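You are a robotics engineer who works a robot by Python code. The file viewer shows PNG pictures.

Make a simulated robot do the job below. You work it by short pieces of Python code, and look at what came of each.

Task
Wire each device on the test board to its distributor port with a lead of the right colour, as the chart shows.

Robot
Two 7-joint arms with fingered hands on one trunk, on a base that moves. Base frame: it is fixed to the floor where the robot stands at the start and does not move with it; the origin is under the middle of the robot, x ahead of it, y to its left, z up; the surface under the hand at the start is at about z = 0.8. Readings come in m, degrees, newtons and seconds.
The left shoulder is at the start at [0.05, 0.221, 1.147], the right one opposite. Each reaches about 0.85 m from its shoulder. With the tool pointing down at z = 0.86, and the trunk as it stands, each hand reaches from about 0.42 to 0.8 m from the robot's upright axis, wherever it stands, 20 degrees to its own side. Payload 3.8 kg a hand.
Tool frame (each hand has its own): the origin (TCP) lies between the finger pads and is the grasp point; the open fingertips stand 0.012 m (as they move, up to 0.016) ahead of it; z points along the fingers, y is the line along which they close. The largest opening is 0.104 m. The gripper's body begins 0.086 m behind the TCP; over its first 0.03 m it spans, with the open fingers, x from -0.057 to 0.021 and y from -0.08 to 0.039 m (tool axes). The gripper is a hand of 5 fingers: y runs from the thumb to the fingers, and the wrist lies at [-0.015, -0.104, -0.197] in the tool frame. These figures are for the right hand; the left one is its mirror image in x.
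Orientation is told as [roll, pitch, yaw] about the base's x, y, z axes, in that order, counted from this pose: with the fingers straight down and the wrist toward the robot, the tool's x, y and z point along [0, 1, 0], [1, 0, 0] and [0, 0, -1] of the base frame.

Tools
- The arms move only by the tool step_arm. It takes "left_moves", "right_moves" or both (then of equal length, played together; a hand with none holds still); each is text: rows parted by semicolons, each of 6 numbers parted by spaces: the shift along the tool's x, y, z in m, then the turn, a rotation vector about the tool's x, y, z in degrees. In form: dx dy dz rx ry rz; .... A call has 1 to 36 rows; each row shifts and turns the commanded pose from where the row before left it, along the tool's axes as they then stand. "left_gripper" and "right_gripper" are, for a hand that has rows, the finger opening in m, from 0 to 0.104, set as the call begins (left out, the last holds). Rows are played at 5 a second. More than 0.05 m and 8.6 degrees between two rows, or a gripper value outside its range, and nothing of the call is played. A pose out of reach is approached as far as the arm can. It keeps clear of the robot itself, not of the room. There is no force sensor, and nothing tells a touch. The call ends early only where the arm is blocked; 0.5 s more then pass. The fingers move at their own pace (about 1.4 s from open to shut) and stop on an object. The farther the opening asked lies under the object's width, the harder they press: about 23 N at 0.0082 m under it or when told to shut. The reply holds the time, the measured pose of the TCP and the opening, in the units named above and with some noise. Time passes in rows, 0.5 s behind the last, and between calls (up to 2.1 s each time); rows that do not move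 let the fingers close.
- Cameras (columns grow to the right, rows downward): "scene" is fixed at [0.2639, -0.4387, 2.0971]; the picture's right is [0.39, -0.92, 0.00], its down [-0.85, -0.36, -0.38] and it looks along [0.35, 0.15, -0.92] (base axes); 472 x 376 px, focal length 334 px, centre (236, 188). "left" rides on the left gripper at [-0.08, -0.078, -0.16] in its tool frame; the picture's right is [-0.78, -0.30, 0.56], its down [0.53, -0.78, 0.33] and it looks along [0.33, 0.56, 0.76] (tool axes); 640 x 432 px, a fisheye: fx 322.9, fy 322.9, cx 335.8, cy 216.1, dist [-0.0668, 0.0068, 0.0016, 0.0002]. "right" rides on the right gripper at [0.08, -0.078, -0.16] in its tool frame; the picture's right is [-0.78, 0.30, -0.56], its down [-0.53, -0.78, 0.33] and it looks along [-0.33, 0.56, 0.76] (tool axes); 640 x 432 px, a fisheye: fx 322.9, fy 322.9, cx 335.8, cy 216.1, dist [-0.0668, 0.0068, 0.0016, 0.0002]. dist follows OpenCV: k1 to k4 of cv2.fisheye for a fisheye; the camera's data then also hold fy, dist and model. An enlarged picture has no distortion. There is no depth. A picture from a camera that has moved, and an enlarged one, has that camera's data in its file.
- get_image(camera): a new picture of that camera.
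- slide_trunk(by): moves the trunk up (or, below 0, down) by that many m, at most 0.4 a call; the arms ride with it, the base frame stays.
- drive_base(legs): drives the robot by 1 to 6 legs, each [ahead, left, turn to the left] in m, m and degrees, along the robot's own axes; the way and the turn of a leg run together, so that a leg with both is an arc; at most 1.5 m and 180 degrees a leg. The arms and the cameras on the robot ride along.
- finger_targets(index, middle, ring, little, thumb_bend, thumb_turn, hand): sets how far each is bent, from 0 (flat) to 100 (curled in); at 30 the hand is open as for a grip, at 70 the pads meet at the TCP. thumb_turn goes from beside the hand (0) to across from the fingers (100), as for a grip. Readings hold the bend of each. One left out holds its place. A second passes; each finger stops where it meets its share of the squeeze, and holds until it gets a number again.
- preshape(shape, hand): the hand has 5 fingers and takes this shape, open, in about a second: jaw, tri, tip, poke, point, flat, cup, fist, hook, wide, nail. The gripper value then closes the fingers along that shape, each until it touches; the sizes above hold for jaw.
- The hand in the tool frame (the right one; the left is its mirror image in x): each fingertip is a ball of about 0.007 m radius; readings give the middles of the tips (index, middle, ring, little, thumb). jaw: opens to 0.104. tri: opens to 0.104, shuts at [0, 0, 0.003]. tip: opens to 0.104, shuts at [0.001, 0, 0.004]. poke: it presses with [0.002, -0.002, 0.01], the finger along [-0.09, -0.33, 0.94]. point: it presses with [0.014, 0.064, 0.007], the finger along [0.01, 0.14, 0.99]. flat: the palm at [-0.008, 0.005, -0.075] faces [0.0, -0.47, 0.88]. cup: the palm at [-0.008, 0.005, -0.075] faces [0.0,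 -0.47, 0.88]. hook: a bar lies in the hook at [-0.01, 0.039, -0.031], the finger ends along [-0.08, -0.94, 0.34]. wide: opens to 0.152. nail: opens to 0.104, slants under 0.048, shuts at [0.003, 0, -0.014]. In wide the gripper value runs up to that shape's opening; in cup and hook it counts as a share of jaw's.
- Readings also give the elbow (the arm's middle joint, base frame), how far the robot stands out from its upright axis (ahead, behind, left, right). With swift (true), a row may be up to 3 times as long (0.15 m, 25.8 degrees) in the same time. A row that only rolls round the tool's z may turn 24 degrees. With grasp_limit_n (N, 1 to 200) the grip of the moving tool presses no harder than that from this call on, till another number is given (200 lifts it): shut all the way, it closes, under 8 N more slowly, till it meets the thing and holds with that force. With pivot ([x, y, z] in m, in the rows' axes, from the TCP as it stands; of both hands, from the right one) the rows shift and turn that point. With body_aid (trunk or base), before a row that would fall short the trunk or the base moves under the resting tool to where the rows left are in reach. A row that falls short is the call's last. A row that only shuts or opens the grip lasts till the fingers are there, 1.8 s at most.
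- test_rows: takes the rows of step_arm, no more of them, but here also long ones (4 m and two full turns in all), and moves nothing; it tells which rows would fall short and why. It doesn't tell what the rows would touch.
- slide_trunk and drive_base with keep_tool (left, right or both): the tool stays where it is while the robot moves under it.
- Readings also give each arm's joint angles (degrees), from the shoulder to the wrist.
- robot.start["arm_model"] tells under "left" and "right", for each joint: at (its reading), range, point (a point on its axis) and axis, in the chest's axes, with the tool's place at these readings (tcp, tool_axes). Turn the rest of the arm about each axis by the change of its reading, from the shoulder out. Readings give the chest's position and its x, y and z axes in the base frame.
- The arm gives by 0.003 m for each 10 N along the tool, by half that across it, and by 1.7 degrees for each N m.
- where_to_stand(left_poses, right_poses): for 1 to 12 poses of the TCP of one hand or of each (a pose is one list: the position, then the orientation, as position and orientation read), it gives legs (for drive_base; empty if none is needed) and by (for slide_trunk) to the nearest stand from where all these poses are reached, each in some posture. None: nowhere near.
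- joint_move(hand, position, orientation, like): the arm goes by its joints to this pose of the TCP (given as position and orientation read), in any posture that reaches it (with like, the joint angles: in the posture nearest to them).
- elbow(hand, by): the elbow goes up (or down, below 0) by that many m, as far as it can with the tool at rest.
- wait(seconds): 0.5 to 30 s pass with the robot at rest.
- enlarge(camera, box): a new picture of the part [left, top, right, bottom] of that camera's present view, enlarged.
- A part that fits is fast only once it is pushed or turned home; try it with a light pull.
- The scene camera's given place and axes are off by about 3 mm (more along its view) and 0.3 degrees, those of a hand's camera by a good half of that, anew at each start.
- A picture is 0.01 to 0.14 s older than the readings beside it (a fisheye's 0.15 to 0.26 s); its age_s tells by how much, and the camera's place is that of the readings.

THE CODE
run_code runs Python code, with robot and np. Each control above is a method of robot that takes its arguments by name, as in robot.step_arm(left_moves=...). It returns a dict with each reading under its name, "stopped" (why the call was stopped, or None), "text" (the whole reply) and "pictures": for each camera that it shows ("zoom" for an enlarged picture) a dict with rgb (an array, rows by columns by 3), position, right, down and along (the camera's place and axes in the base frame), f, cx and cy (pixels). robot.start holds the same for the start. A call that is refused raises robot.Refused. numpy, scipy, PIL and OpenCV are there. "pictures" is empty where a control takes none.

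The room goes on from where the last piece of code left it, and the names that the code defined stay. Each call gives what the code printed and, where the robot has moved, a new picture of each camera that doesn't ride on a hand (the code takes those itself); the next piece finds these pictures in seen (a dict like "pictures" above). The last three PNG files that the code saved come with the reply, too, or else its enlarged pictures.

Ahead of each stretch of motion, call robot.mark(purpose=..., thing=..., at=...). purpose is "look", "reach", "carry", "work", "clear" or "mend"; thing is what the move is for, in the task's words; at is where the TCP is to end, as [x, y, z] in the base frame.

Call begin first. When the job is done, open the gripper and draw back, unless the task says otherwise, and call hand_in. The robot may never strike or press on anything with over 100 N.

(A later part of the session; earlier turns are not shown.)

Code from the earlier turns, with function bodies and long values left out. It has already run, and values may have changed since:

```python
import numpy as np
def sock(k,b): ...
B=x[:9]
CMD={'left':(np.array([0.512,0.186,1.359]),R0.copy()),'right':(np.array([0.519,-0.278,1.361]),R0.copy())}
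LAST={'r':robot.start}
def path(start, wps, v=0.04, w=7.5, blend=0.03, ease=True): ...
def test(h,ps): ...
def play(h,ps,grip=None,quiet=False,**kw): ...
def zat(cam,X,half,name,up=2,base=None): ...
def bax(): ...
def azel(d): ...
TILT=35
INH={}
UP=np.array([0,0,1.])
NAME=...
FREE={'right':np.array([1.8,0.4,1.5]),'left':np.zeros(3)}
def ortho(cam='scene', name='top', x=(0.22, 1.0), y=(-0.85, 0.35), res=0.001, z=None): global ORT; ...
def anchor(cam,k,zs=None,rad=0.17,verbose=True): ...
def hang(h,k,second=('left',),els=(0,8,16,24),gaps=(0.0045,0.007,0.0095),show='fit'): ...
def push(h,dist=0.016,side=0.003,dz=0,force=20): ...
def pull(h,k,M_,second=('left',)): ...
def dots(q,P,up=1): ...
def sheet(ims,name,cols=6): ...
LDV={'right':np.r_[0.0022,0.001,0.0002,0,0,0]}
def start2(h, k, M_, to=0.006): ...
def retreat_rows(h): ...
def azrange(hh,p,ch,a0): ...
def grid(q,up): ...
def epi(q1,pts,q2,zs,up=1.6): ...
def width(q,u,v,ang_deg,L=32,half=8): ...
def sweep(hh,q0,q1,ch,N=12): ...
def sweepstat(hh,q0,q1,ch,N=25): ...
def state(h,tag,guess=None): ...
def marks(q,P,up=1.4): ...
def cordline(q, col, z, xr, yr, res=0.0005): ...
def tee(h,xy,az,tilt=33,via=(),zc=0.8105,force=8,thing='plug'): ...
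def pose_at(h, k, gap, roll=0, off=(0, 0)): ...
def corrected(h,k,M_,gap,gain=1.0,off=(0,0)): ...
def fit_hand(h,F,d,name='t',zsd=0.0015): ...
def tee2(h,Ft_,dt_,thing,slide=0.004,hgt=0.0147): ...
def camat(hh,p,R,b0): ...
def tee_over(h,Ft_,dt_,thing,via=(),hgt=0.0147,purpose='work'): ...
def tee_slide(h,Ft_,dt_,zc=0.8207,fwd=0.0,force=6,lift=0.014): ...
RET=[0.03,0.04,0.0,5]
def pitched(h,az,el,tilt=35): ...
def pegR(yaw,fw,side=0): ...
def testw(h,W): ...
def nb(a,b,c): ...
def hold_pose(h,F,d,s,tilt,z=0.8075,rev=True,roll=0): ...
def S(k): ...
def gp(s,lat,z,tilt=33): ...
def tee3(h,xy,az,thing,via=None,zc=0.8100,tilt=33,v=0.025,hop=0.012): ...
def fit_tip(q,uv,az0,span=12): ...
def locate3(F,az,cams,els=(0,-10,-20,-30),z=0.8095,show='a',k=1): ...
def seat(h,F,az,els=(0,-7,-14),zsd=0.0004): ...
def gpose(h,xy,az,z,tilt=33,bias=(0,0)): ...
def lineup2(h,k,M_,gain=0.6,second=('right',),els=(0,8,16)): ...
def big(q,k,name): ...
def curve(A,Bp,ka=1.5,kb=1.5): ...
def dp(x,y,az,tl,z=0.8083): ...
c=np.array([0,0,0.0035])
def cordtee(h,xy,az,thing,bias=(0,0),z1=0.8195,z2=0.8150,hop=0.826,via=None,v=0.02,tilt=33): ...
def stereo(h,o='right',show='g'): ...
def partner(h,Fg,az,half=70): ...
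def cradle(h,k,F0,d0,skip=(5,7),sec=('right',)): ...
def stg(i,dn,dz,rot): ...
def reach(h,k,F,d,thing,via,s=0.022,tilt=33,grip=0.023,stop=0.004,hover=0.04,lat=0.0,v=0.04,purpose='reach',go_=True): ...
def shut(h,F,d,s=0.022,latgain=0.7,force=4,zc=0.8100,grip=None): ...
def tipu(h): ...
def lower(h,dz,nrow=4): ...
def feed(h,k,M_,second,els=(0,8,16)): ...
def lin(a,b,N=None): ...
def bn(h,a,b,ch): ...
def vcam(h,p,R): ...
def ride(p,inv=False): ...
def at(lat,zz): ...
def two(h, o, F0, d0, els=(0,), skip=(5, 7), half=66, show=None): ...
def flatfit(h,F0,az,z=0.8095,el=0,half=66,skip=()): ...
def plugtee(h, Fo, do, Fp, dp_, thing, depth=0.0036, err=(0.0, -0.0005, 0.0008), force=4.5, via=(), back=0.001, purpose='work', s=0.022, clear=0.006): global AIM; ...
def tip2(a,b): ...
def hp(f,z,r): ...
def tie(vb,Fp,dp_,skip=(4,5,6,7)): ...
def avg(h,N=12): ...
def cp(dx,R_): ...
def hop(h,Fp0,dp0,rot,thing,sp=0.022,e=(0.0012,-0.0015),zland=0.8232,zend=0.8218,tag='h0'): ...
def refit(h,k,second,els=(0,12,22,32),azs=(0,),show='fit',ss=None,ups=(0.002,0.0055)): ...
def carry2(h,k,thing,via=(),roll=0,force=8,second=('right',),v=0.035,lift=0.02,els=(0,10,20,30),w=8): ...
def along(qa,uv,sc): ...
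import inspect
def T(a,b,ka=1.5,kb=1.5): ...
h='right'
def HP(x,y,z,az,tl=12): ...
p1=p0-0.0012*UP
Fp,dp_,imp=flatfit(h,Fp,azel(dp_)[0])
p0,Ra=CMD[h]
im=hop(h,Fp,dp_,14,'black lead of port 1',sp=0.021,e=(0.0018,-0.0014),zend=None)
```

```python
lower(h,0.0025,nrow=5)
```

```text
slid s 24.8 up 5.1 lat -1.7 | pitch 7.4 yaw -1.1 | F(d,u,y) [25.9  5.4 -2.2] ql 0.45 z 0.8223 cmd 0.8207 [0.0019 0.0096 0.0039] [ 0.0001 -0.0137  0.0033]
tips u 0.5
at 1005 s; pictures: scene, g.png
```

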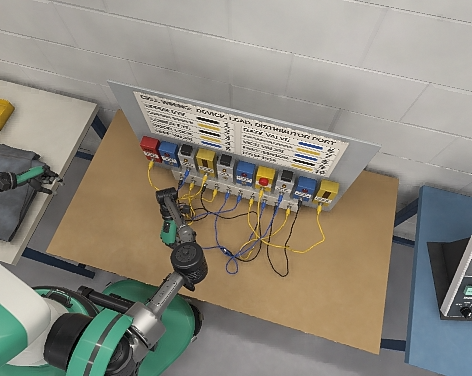

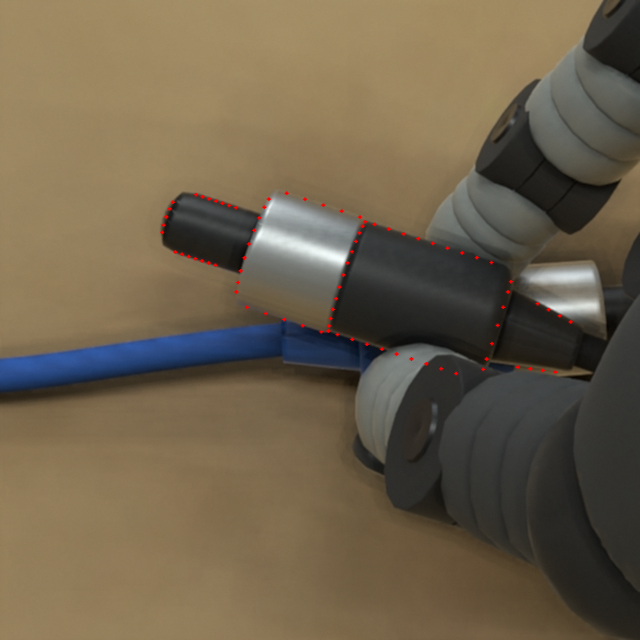

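```python
t_=np.radians(TILT);u0=np.array([np.sin(t_),0,-np.cos(t_)]);INH[h]=(INH[h][0]-0.0015*u0,INH[h][1])
k='UPPER';print(NAME[k],sock(k,B))
via=[dp(0.425,-0.125,240,31,0.855),dp(0.408,-0.04,165,31,0.875),dp(0.44,0.035,95,31,0.90),dp(0.515,0.04,40,32,0.94)]
M_=carry2(h,k,'black lead of port 1',via,roll=0,force=7,lift=0.02,second=('left',),v=0.038,w=8.3)
```

```text
UPPER EYE [0.686  0.017  0.9672]
36 every row is in reach
right t 1013.3 pos [0.6363 0.0052 0.9656] err mm [-0.  -2.4  1.5] rot [ 0.  -0.1  0. ] open 0.0052 q [68.3, 8.9, -72.8, 74.3, 18.1, -112.2, 149.3] 
tips [0.0019 0.0096 0.0039] [ 0.0006 -0.0141  0.0038]
right anchor ['UPPER'] [0.3 2.4 0.8] [ 0.02  0.1  -0.  ] cost 0.5
left anchor ['UPPER'] [-1.7 -2.6  1. ] [-0.12 -0.09  0.14] cost 0.2
ring [-22.4  -2.2   2.6] tip [-11.1  -1.9   3.5] az/el [1.6 4.7] ql 0.45 s 25.3 up 4.1 lat -0.7 | pitch 9.7 yaw -2.7 | F(d,u,y) [26.1  5.5 -1.8] | tool-cmd [ 1.5 -0.2  2.5]
at 1013 s; pictures: scene, fit.png
```

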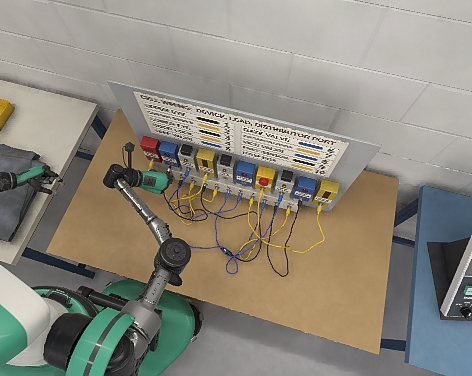

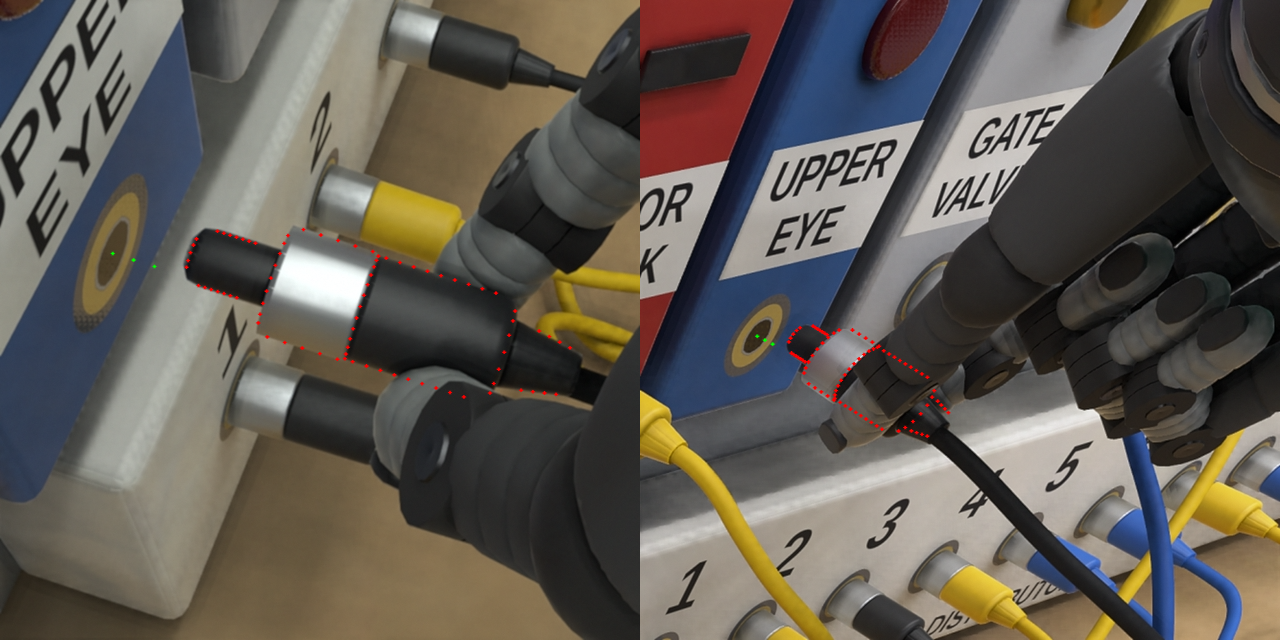

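```python
print(robot.start['arm_model']['right'].keys() if isinstance(robot.start['arm_model']['right'],dict) else type(robot.start['arm_model']['right']))
n,t=bax();p1,R1_=corrected(h,k,M_,0.0140,0.6);print(test(h,[(p1,R1_),(p1+0.025*n,R1_)])['text'][:200])
M_=feed(h,k,M_,('left',),els=(0,8))
```

```text
dict_keys(['at', 'range', 'point', 'axis', 'slides', 'tcp', 'tool_axes'])
every row is in reach
right fingertips at the last pose, as now bent (base frame): [[0.674, 0.002, 0.959], [0.636, 0.012, 1.006], [0.618, 0.013, 1.004], [0.605, 0.013, 1.004], [0.672, 0.026, 0.959]]
right anchor [] [2.3 2.2 1.4] [-0.01 -0.02  0.03] cost 0.0
left anchor [] [-2.2 -2.8  0.4] [-0.05  0.01  0.04] cost 0.0
ring [-11.7  -1.    1.5] tip [-0.4 -1.3  2.1] az/el [-1.2  3.1] ql 0.38 s 25.1 up 5.6 lat -1.8 | pitch 9.1 yaw -0.8 | F(d,u,y) [25.9  6.7 -2.1] | tool-cmd [ 3.9 -1.5  3.5]
right anchor [] [2.3 2.2 1.4] [-0.01 -0.02  0.03] cost 0.0
left anchor [] [-2.2 -2.8  0.4] [-0.05  0.01  0.04] cost 0.0
ring [-8.7 -0.  -2.3] az/el [1.2 4.1] ql 0.42 s 23.9 up 2.5 lat -0.0 | pitch 10.1 yaw -3.4 | F(d,u,y) [25.   3.9 -1.4] | tool-cmd [ 2.4 -0.3  2.5]
at 1016 s; pictures: scene, fit.png
```

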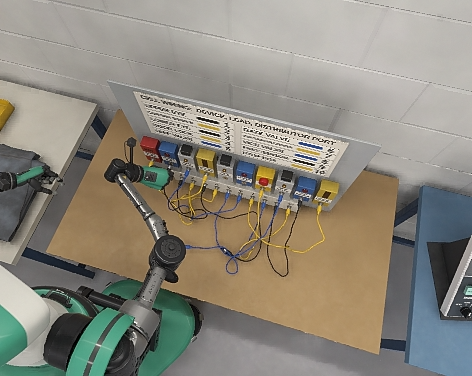

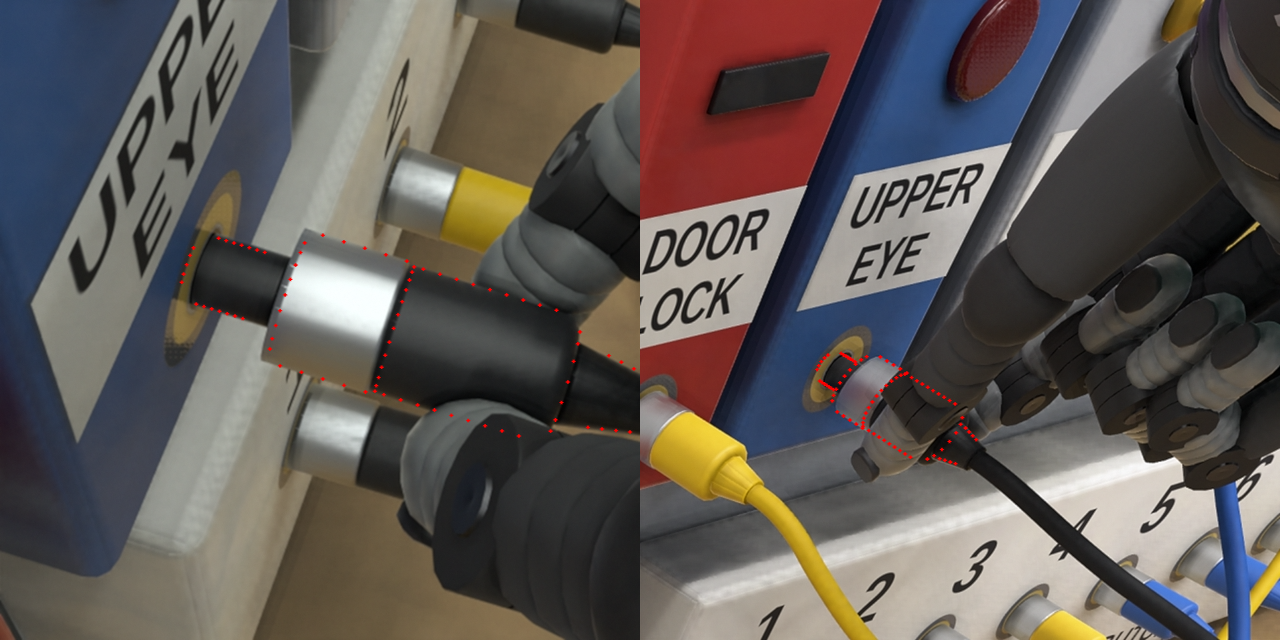

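```python
X=sock(k,B);a=zat('right',X-0.008*n,30,'t',0);b=zat('left',X-0.008*n,16,'t2',0);sheet([a['rgb'],b['rgb']],'a',2)
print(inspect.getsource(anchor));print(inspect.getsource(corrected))
```

```text
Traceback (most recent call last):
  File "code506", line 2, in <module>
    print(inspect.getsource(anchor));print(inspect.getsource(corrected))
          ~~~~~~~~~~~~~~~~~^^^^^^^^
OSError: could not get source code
at 1016 s; pictures: a.png
```

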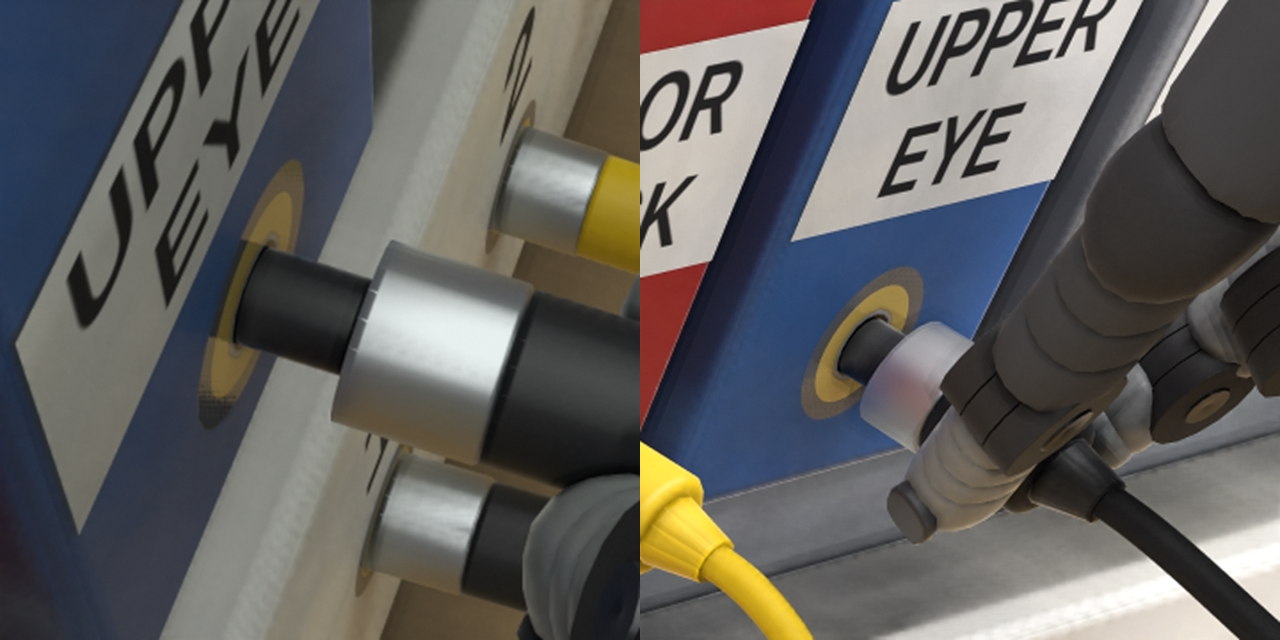

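```python
push(h,0.0055,side=0.002,dz=0.0012,force=7);M_=hang(h,k,('left',),els=(0,8),gaps=(.002,.0045,.007))
```

```text
right t 1017.0 pos [0.6531 0.0124 0.963 ] err mm [-2.  -2.2  0.9] rot [ 0.1  0.2 -0. ] open 0.0075 q [69.8, 4.7, -72.0, 65.4, 18.3, -109.4, 147.2] 
right anchor [] [2.3 2.2 1.4] [-0.01 -0.02  0.03] cost 0.0
left anchor [] [-2.2 -2.8  0.4] [-0.05  0.01  0.04] cost 0.0
ring [-3.2  0.5 -1. ] az/el [-1.3  4. ] ql 0.30 s 23.8 up 4.1 lat -0.4 | pitch 10.2 yaw -0.7 | F(d,u,y) [24.7  5.4 -0.6] | tool-cmd [ 2.6 -0.6  1.3]
at 1017 s; pictures: scene, fit.png
```

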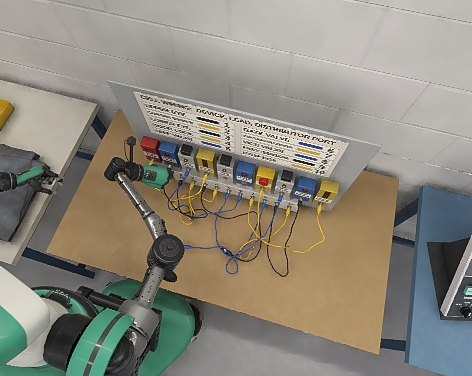

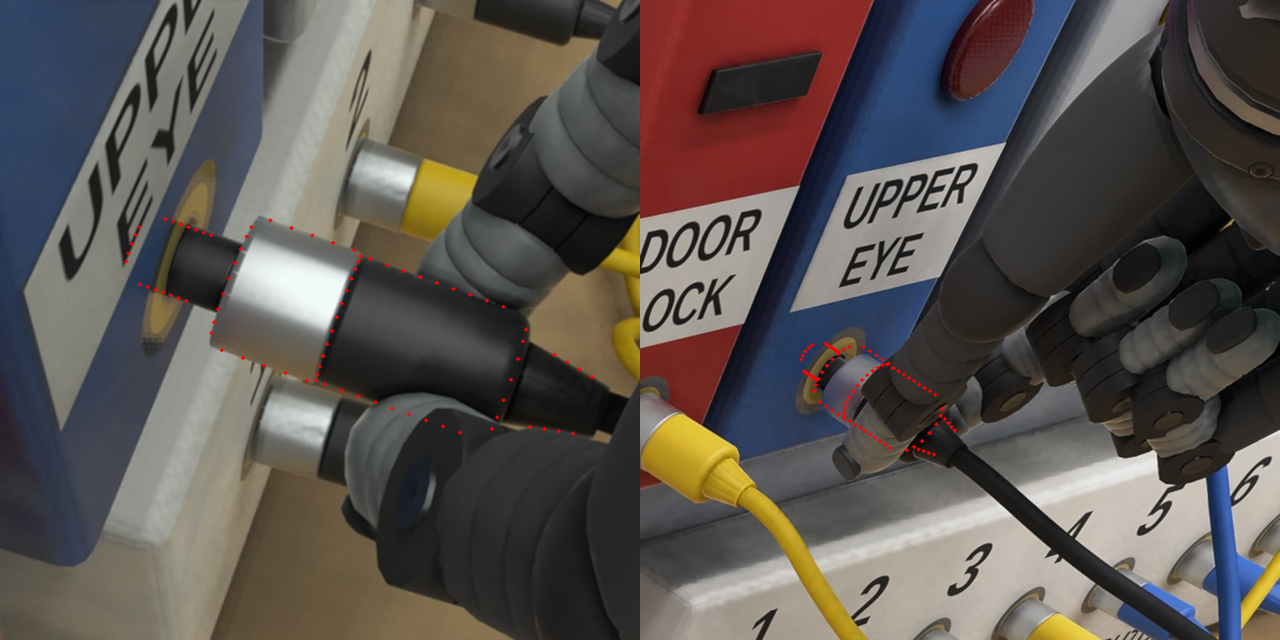

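```python
import linecache
fnm=anchor.__code__.co_filename;print(fnm)
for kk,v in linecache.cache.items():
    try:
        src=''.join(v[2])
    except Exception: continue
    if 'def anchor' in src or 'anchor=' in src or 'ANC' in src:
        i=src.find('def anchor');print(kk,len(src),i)
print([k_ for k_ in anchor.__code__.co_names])
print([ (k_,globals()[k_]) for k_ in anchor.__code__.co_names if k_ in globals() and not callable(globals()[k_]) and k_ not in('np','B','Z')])
```

```text
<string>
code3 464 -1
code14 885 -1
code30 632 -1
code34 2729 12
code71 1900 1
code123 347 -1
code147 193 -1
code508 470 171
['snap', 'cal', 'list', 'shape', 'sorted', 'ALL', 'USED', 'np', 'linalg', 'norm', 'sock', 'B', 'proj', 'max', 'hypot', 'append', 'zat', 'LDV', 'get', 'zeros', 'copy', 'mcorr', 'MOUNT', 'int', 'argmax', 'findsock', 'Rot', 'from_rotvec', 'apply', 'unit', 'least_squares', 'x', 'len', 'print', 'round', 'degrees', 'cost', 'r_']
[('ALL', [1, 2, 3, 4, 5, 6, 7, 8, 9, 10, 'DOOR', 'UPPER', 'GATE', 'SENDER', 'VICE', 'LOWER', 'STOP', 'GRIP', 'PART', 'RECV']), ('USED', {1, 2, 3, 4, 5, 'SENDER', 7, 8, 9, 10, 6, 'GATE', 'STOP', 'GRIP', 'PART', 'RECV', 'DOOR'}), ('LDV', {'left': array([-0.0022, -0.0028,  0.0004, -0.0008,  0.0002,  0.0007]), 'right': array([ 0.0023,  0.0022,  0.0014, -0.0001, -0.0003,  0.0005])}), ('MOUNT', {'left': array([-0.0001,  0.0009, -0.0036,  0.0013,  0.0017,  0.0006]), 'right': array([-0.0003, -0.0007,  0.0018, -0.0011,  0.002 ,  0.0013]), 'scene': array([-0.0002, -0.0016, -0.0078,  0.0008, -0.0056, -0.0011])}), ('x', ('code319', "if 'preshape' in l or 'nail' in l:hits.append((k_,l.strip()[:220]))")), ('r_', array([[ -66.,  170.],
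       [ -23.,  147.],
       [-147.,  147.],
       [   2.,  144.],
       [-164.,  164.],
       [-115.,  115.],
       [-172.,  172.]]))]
at 1017 s; pictures: none, as the robot has not moved
```

```python
LDV['right'][0]=0.0004
push(h,0.0145,side=0.003,dz=0.0005,force=20);M_=hang(h,k,('left',),els=(0,),gaps=(0,.002,.0045))
a=zat('right',X-0.008*n,30,'t',0);b=zat('left',X-0.008*n,16,'t2',0);sheet([a['rgb'],b['rgb']],'a',2)
```

```text
right t 1018.5 pos [0.666  0.0169 0.962 ] err mm [-3.1 -2.4 -0.6] rot [-0.1  0.5 -0.4] open 0.0058 q [71.0, 2.0, -71.7, 59.4, 18.1, -107.0, 145.8] 
right anchor [] [0.4 2.2 1.4] [-0.01 -0.02  0.03] cost 0.0
left anchor [] [-2.2 -2.8  0.4] [-0.05  0.01  0.04] cost 0.0
ring [ 0.9 -0.  -0.2] az/el [ 0.4 -0.1] ql 0.20 s 16.6 up 5.5 lat 2.3 | pitch 6.4 yaw -2.8 | F(d,u,y) [18.   4.4  1.5] | tool-cmd [-1.  -2.1  2. ]
at 1019 s; pictures: scene, fit.png, a.png
```

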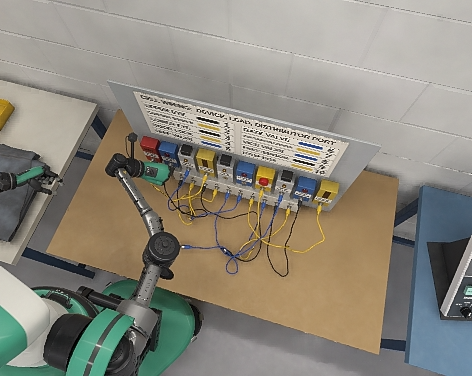

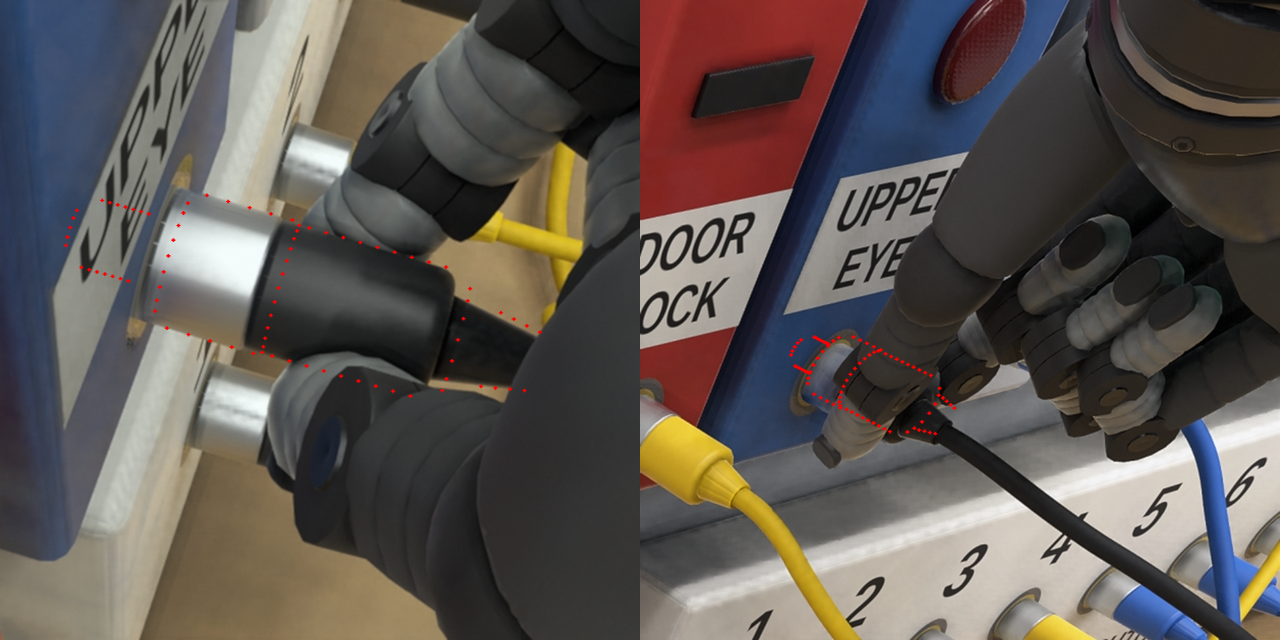

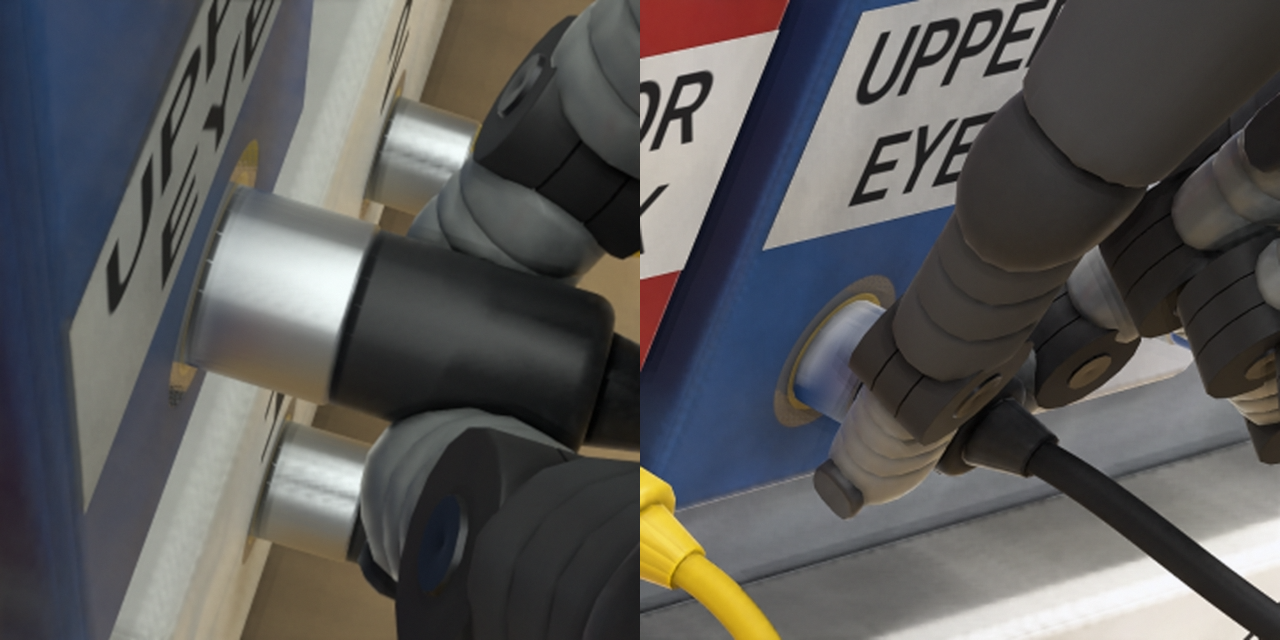

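```python
LDV['right'][0]=0.0023
M_=hang(h,k,('left',),els=(0,),gaps=(-0.002,0,.002));print(FREE)
M2=pull(h,k,M_,('left',))
a=zat('right',X-0.008*n,30,'t',0);b=zat('left',X-0.008*n,16,'t2',0);sheet([a['rgb'],b['rgb']],'b',2)
```

```text
right anchor [] [2.3 2.2 1.4] [-0.01 -0.02  0.03] cost 0.0
left anchor [] [-2.2 -2.8  0.4] [-0.05  0.01  0.04] cost 0.0
ring [ 2.9 -0.3 -0.4] az/el [-0.5 -2.8] ql 0.23 s 16.6 up 6.1 lat 2.1 | pitch 3.6 yaw -1.9 | F(d,u,y) [18.2  4.2  1.6] | tool-cmd [ 0.9 -2.3  2. ]
{'right': array([ 3.8935, -1.4694,  3.4693]), 'left': array([2.0288, 1.3543, 1.3306])}
right t 1019.6 pos [0.665  0.0153 0.9628] err mm [ 3.2 -2.2  1.2] rot [ 0.1  0.1 -0. ] open 0.0047 q [71.4, 3.4, -73.4, 61.7, 19.7, -107.2, 147.2] 
right anchor [] [2.3 2.2 1.4] [-0.01 -0.02  0.03] cost 0.0
left anchor [] [-2.2 -2.8  0.4] [-0.05  0.01  0.04] cost 0.0
ring [1.1 0.6 0.6] az/el [ 0.6 -0.4] ql 0.36 s 17.8 up 6.2 lat 2.0 | pitch 5.6 yaw -2.7 | F(d,u,y) [19.2  5.1  1.1] | tool-cmd [ 5.5 -1.   3.1]
HOLDS
at 1020 s; pictures: scene, fit.png, a.png, b.png
```

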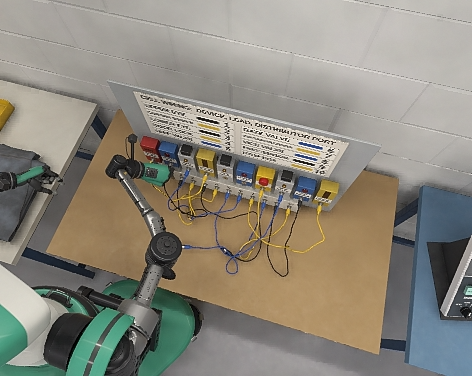

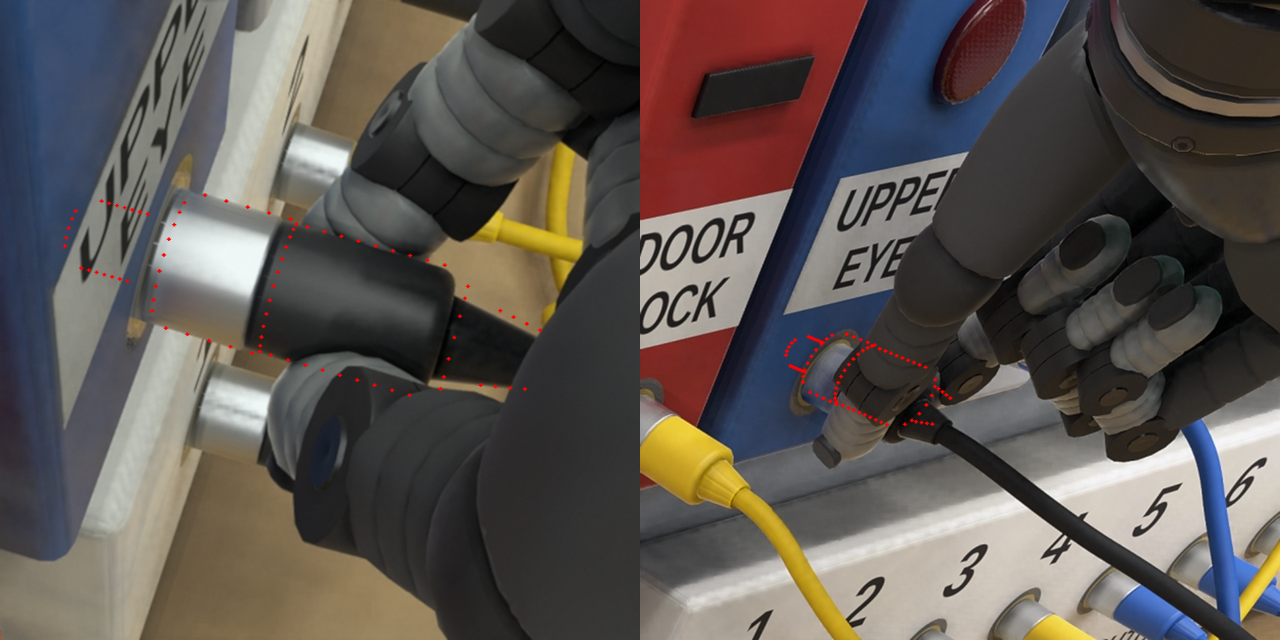

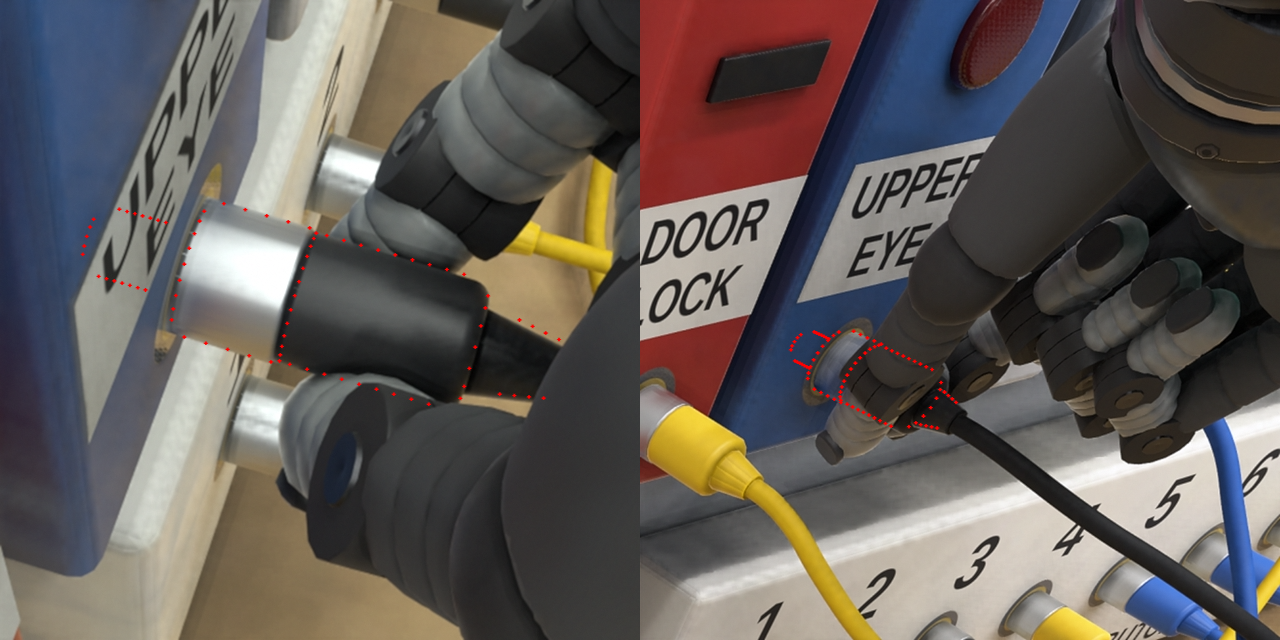

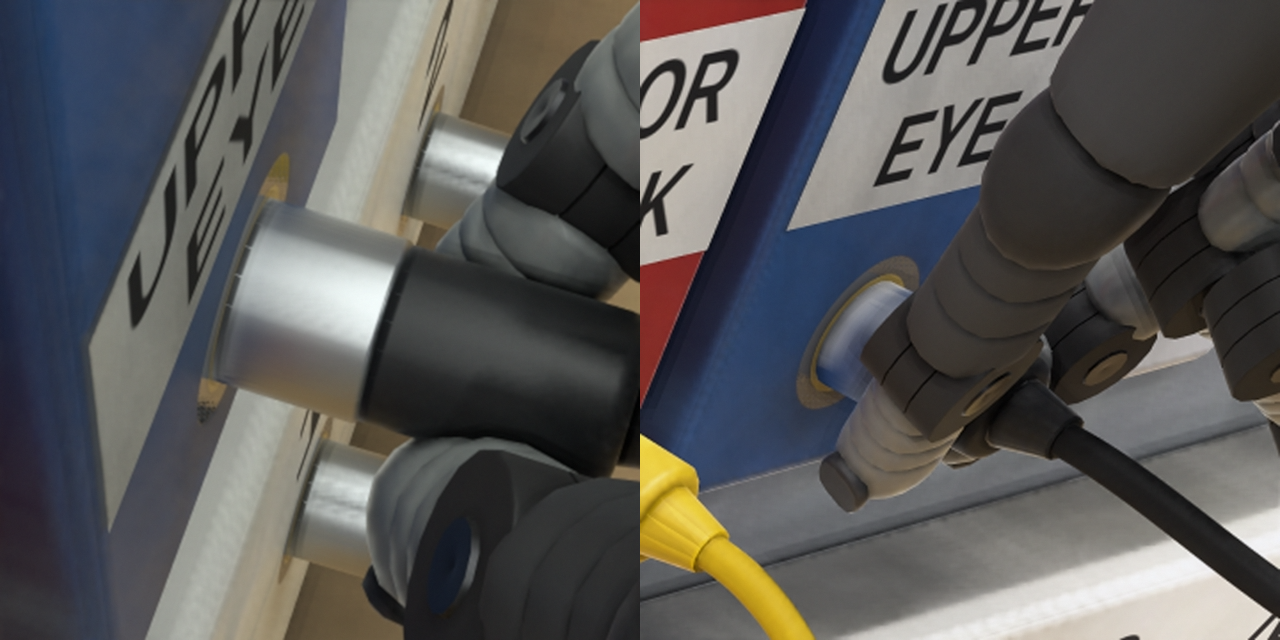

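```python
LDV['right'][0]=0.0013
ortho('scene','top',x=(0.35,0.75),y=(-0.5,-0.05),res=0.0004)
big(zat('scene',[0.49,-0.30,0.81],16,'s1',0),1.5,'a')
big(zat('left',[0.49,-0.30,0.82],25,'l1',0),1.5,'b')
```

```text
at 1020 s; pictures: top.png, a.png, b.png
```

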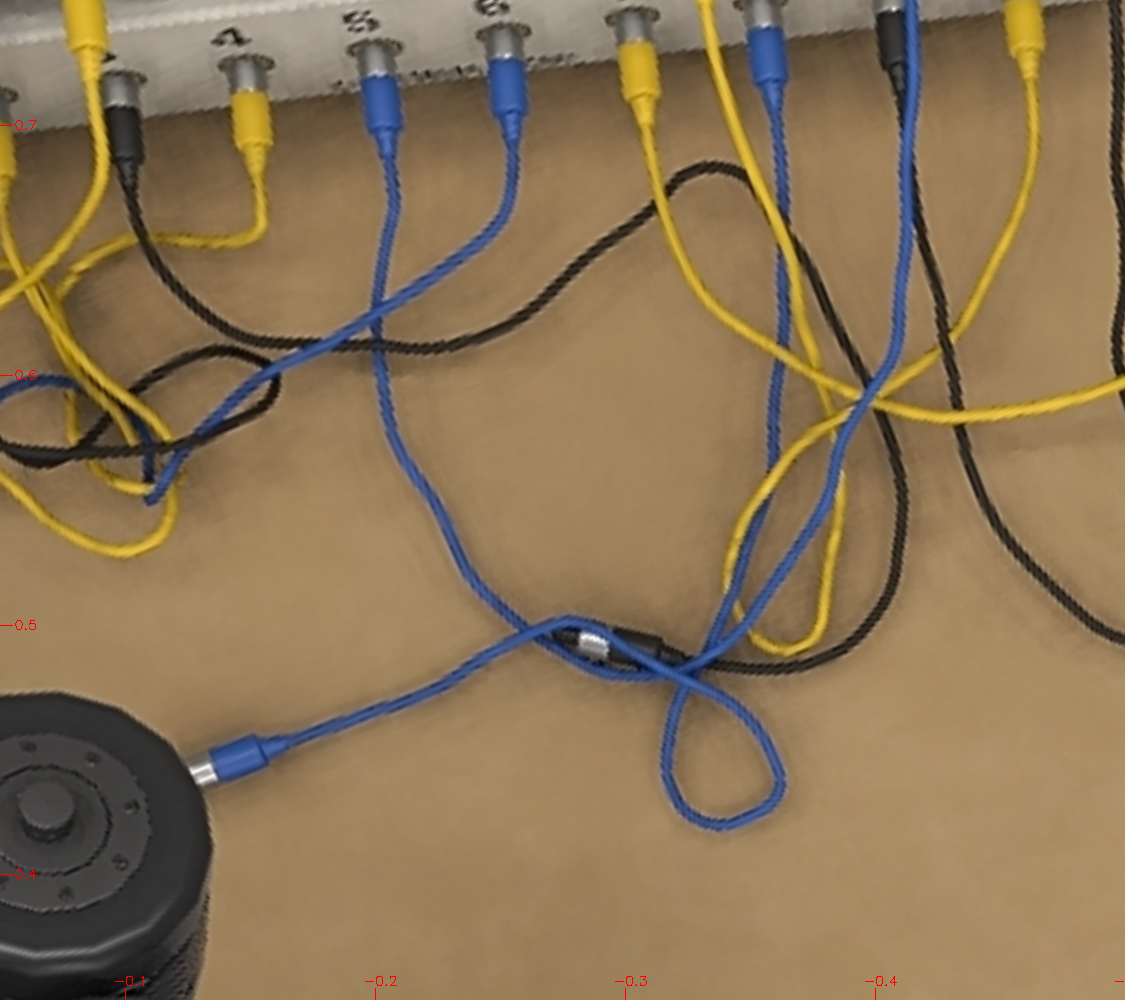

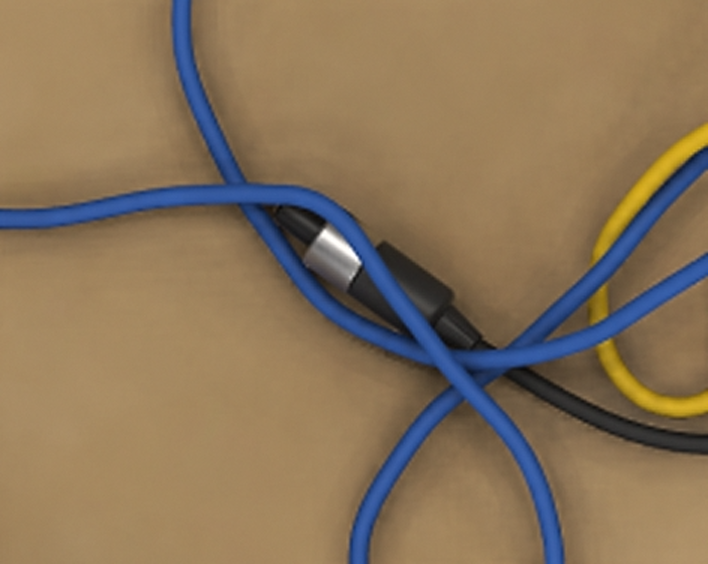

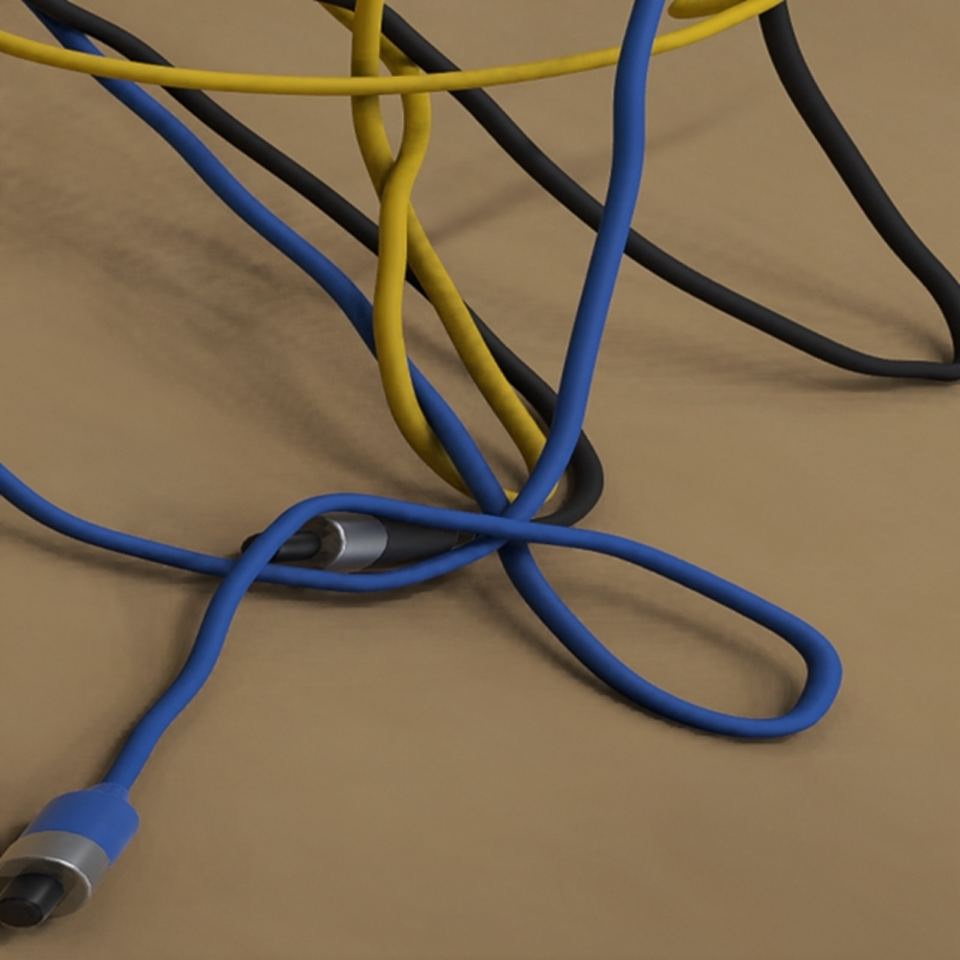

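```python
print(RET)
F,d=Fp.copy(),dp_.copy()
o=reach(h,'UPPER',F,d,'blue lead of port 8',[HP(0.53,-0.04,0.985,45,31),HP(0.465,-0.12,0.90,95,31)],s=0.0225,tilt=31,grip=0.025,stop=0.014,hover=0.04)
if o:F,d=o
```

```text
[0.03, 0.04, 0.0, 5]
21 every row is in reach
right t 1024.6 pos [ 0.4513 -0.1476  0.8253] err mm [ 2.5 -0.8 -0.2] rot [ 0.3 -0.3 -0.5] open 0.0267 q [56.8, 77.2, -93.7, 111.2, 89.0, -11.5, 16.6] 
open: s 19.6 up -12.5 lat -4.3 | pitch 3.3 yaw 1.5 | F(d,u,y) [ 22.4 -14.3  -3.8] ql 0.71 [ 0.4392 -0.1259  0.8094] [108.1  -1.1] tcp [ 0.4498 -0.1447  0.8253]
at 1025 s; pictures: scene, g.png
```

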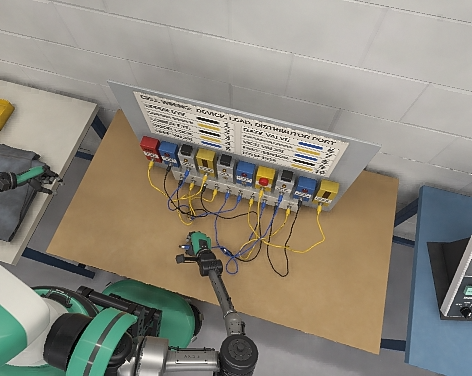

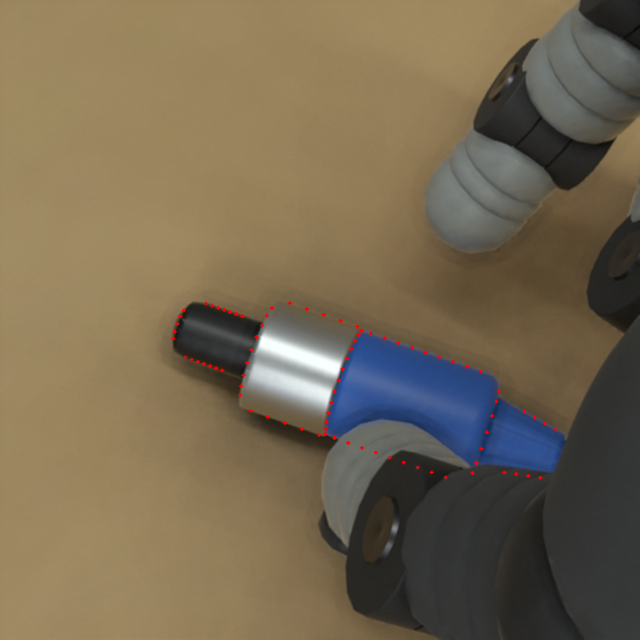

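```python
im=shut(h,F,d,s=0.0225,zc=0.8108,force=3,latgain=0.9)
p0,Ra=CMD[h];zz=(p0+Ra@c)[2]+0.0003;print(p0+Ra@c)
ps=path(CMD[h],[dp(0.40,-0.135,122,31,zz),dp(0.358,-0.115,135,31,zz)],v=0.016,blend=0.01);ps+=[ps[-1]]*2
tx=test(h,ps)['text'];print(len(ps),tx[:200])
if tx.startswith('every'):
    robot.mark(purpose='carry',thing='blue lead of port 8, drawn off the black plug',at=ps[-1][0].tolist())
    play(h,ps,grip=0.0,grasp_limit_n=4);im2=state(h,'pulled');sheet([im,im2],'g')
    ortho('scene','top',x=(0.3,0.7),y=(-0.5,-0.05),res=0.0004);big(zat('left',[0.47,-0.28,0.82],32,'l1',0),1.5,'b')
```

```text
closed s 22.8 up 2.7 lat -1.6 | pitch 3.3 yaw 2.2 | F(d,u,y) [24.7  1.1 -0.7] ql 0.54 z 0.8129 cmd 0.8108 [0.001  0.0126 0.0039] [ 0.0006 -0.0152  0.002 ]
[ 0.4465 -0.149   0.8078]
9 every row is in reach
right fingertips at the last pose, as now bent (base frame): [[0.368, -0.106, 0.81], [0.383, -0.145, 0.853], [0.393, -0.159, 0.851], [0.402, -0.169, 0.85], [0.348, -0.127, 0.81]]
right t 1028.9 pos [ 0.3606 -0.1176  0.8133] err mm [ 1.3 -1.3  2.2] rot [-0.1  0.  -0.3] open 0.0138 q [49.4, 76.3, -89.4, 114.1, 115.3, -23.4, -27.4] 
pulled s 22.5 up 2.0 lat -1.1 | pitch 3.1 yaw 3.0 | F(d,u,y) [24.3  0.4  0.1] ql 0.52 z 0.8133 cmd 0.8111 [0.0004 0.0122 0.0032] [ 0.0008 -0.0135  0.0029]
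at 1029 s; pictures: scene, g.png, top.png, b.png
```

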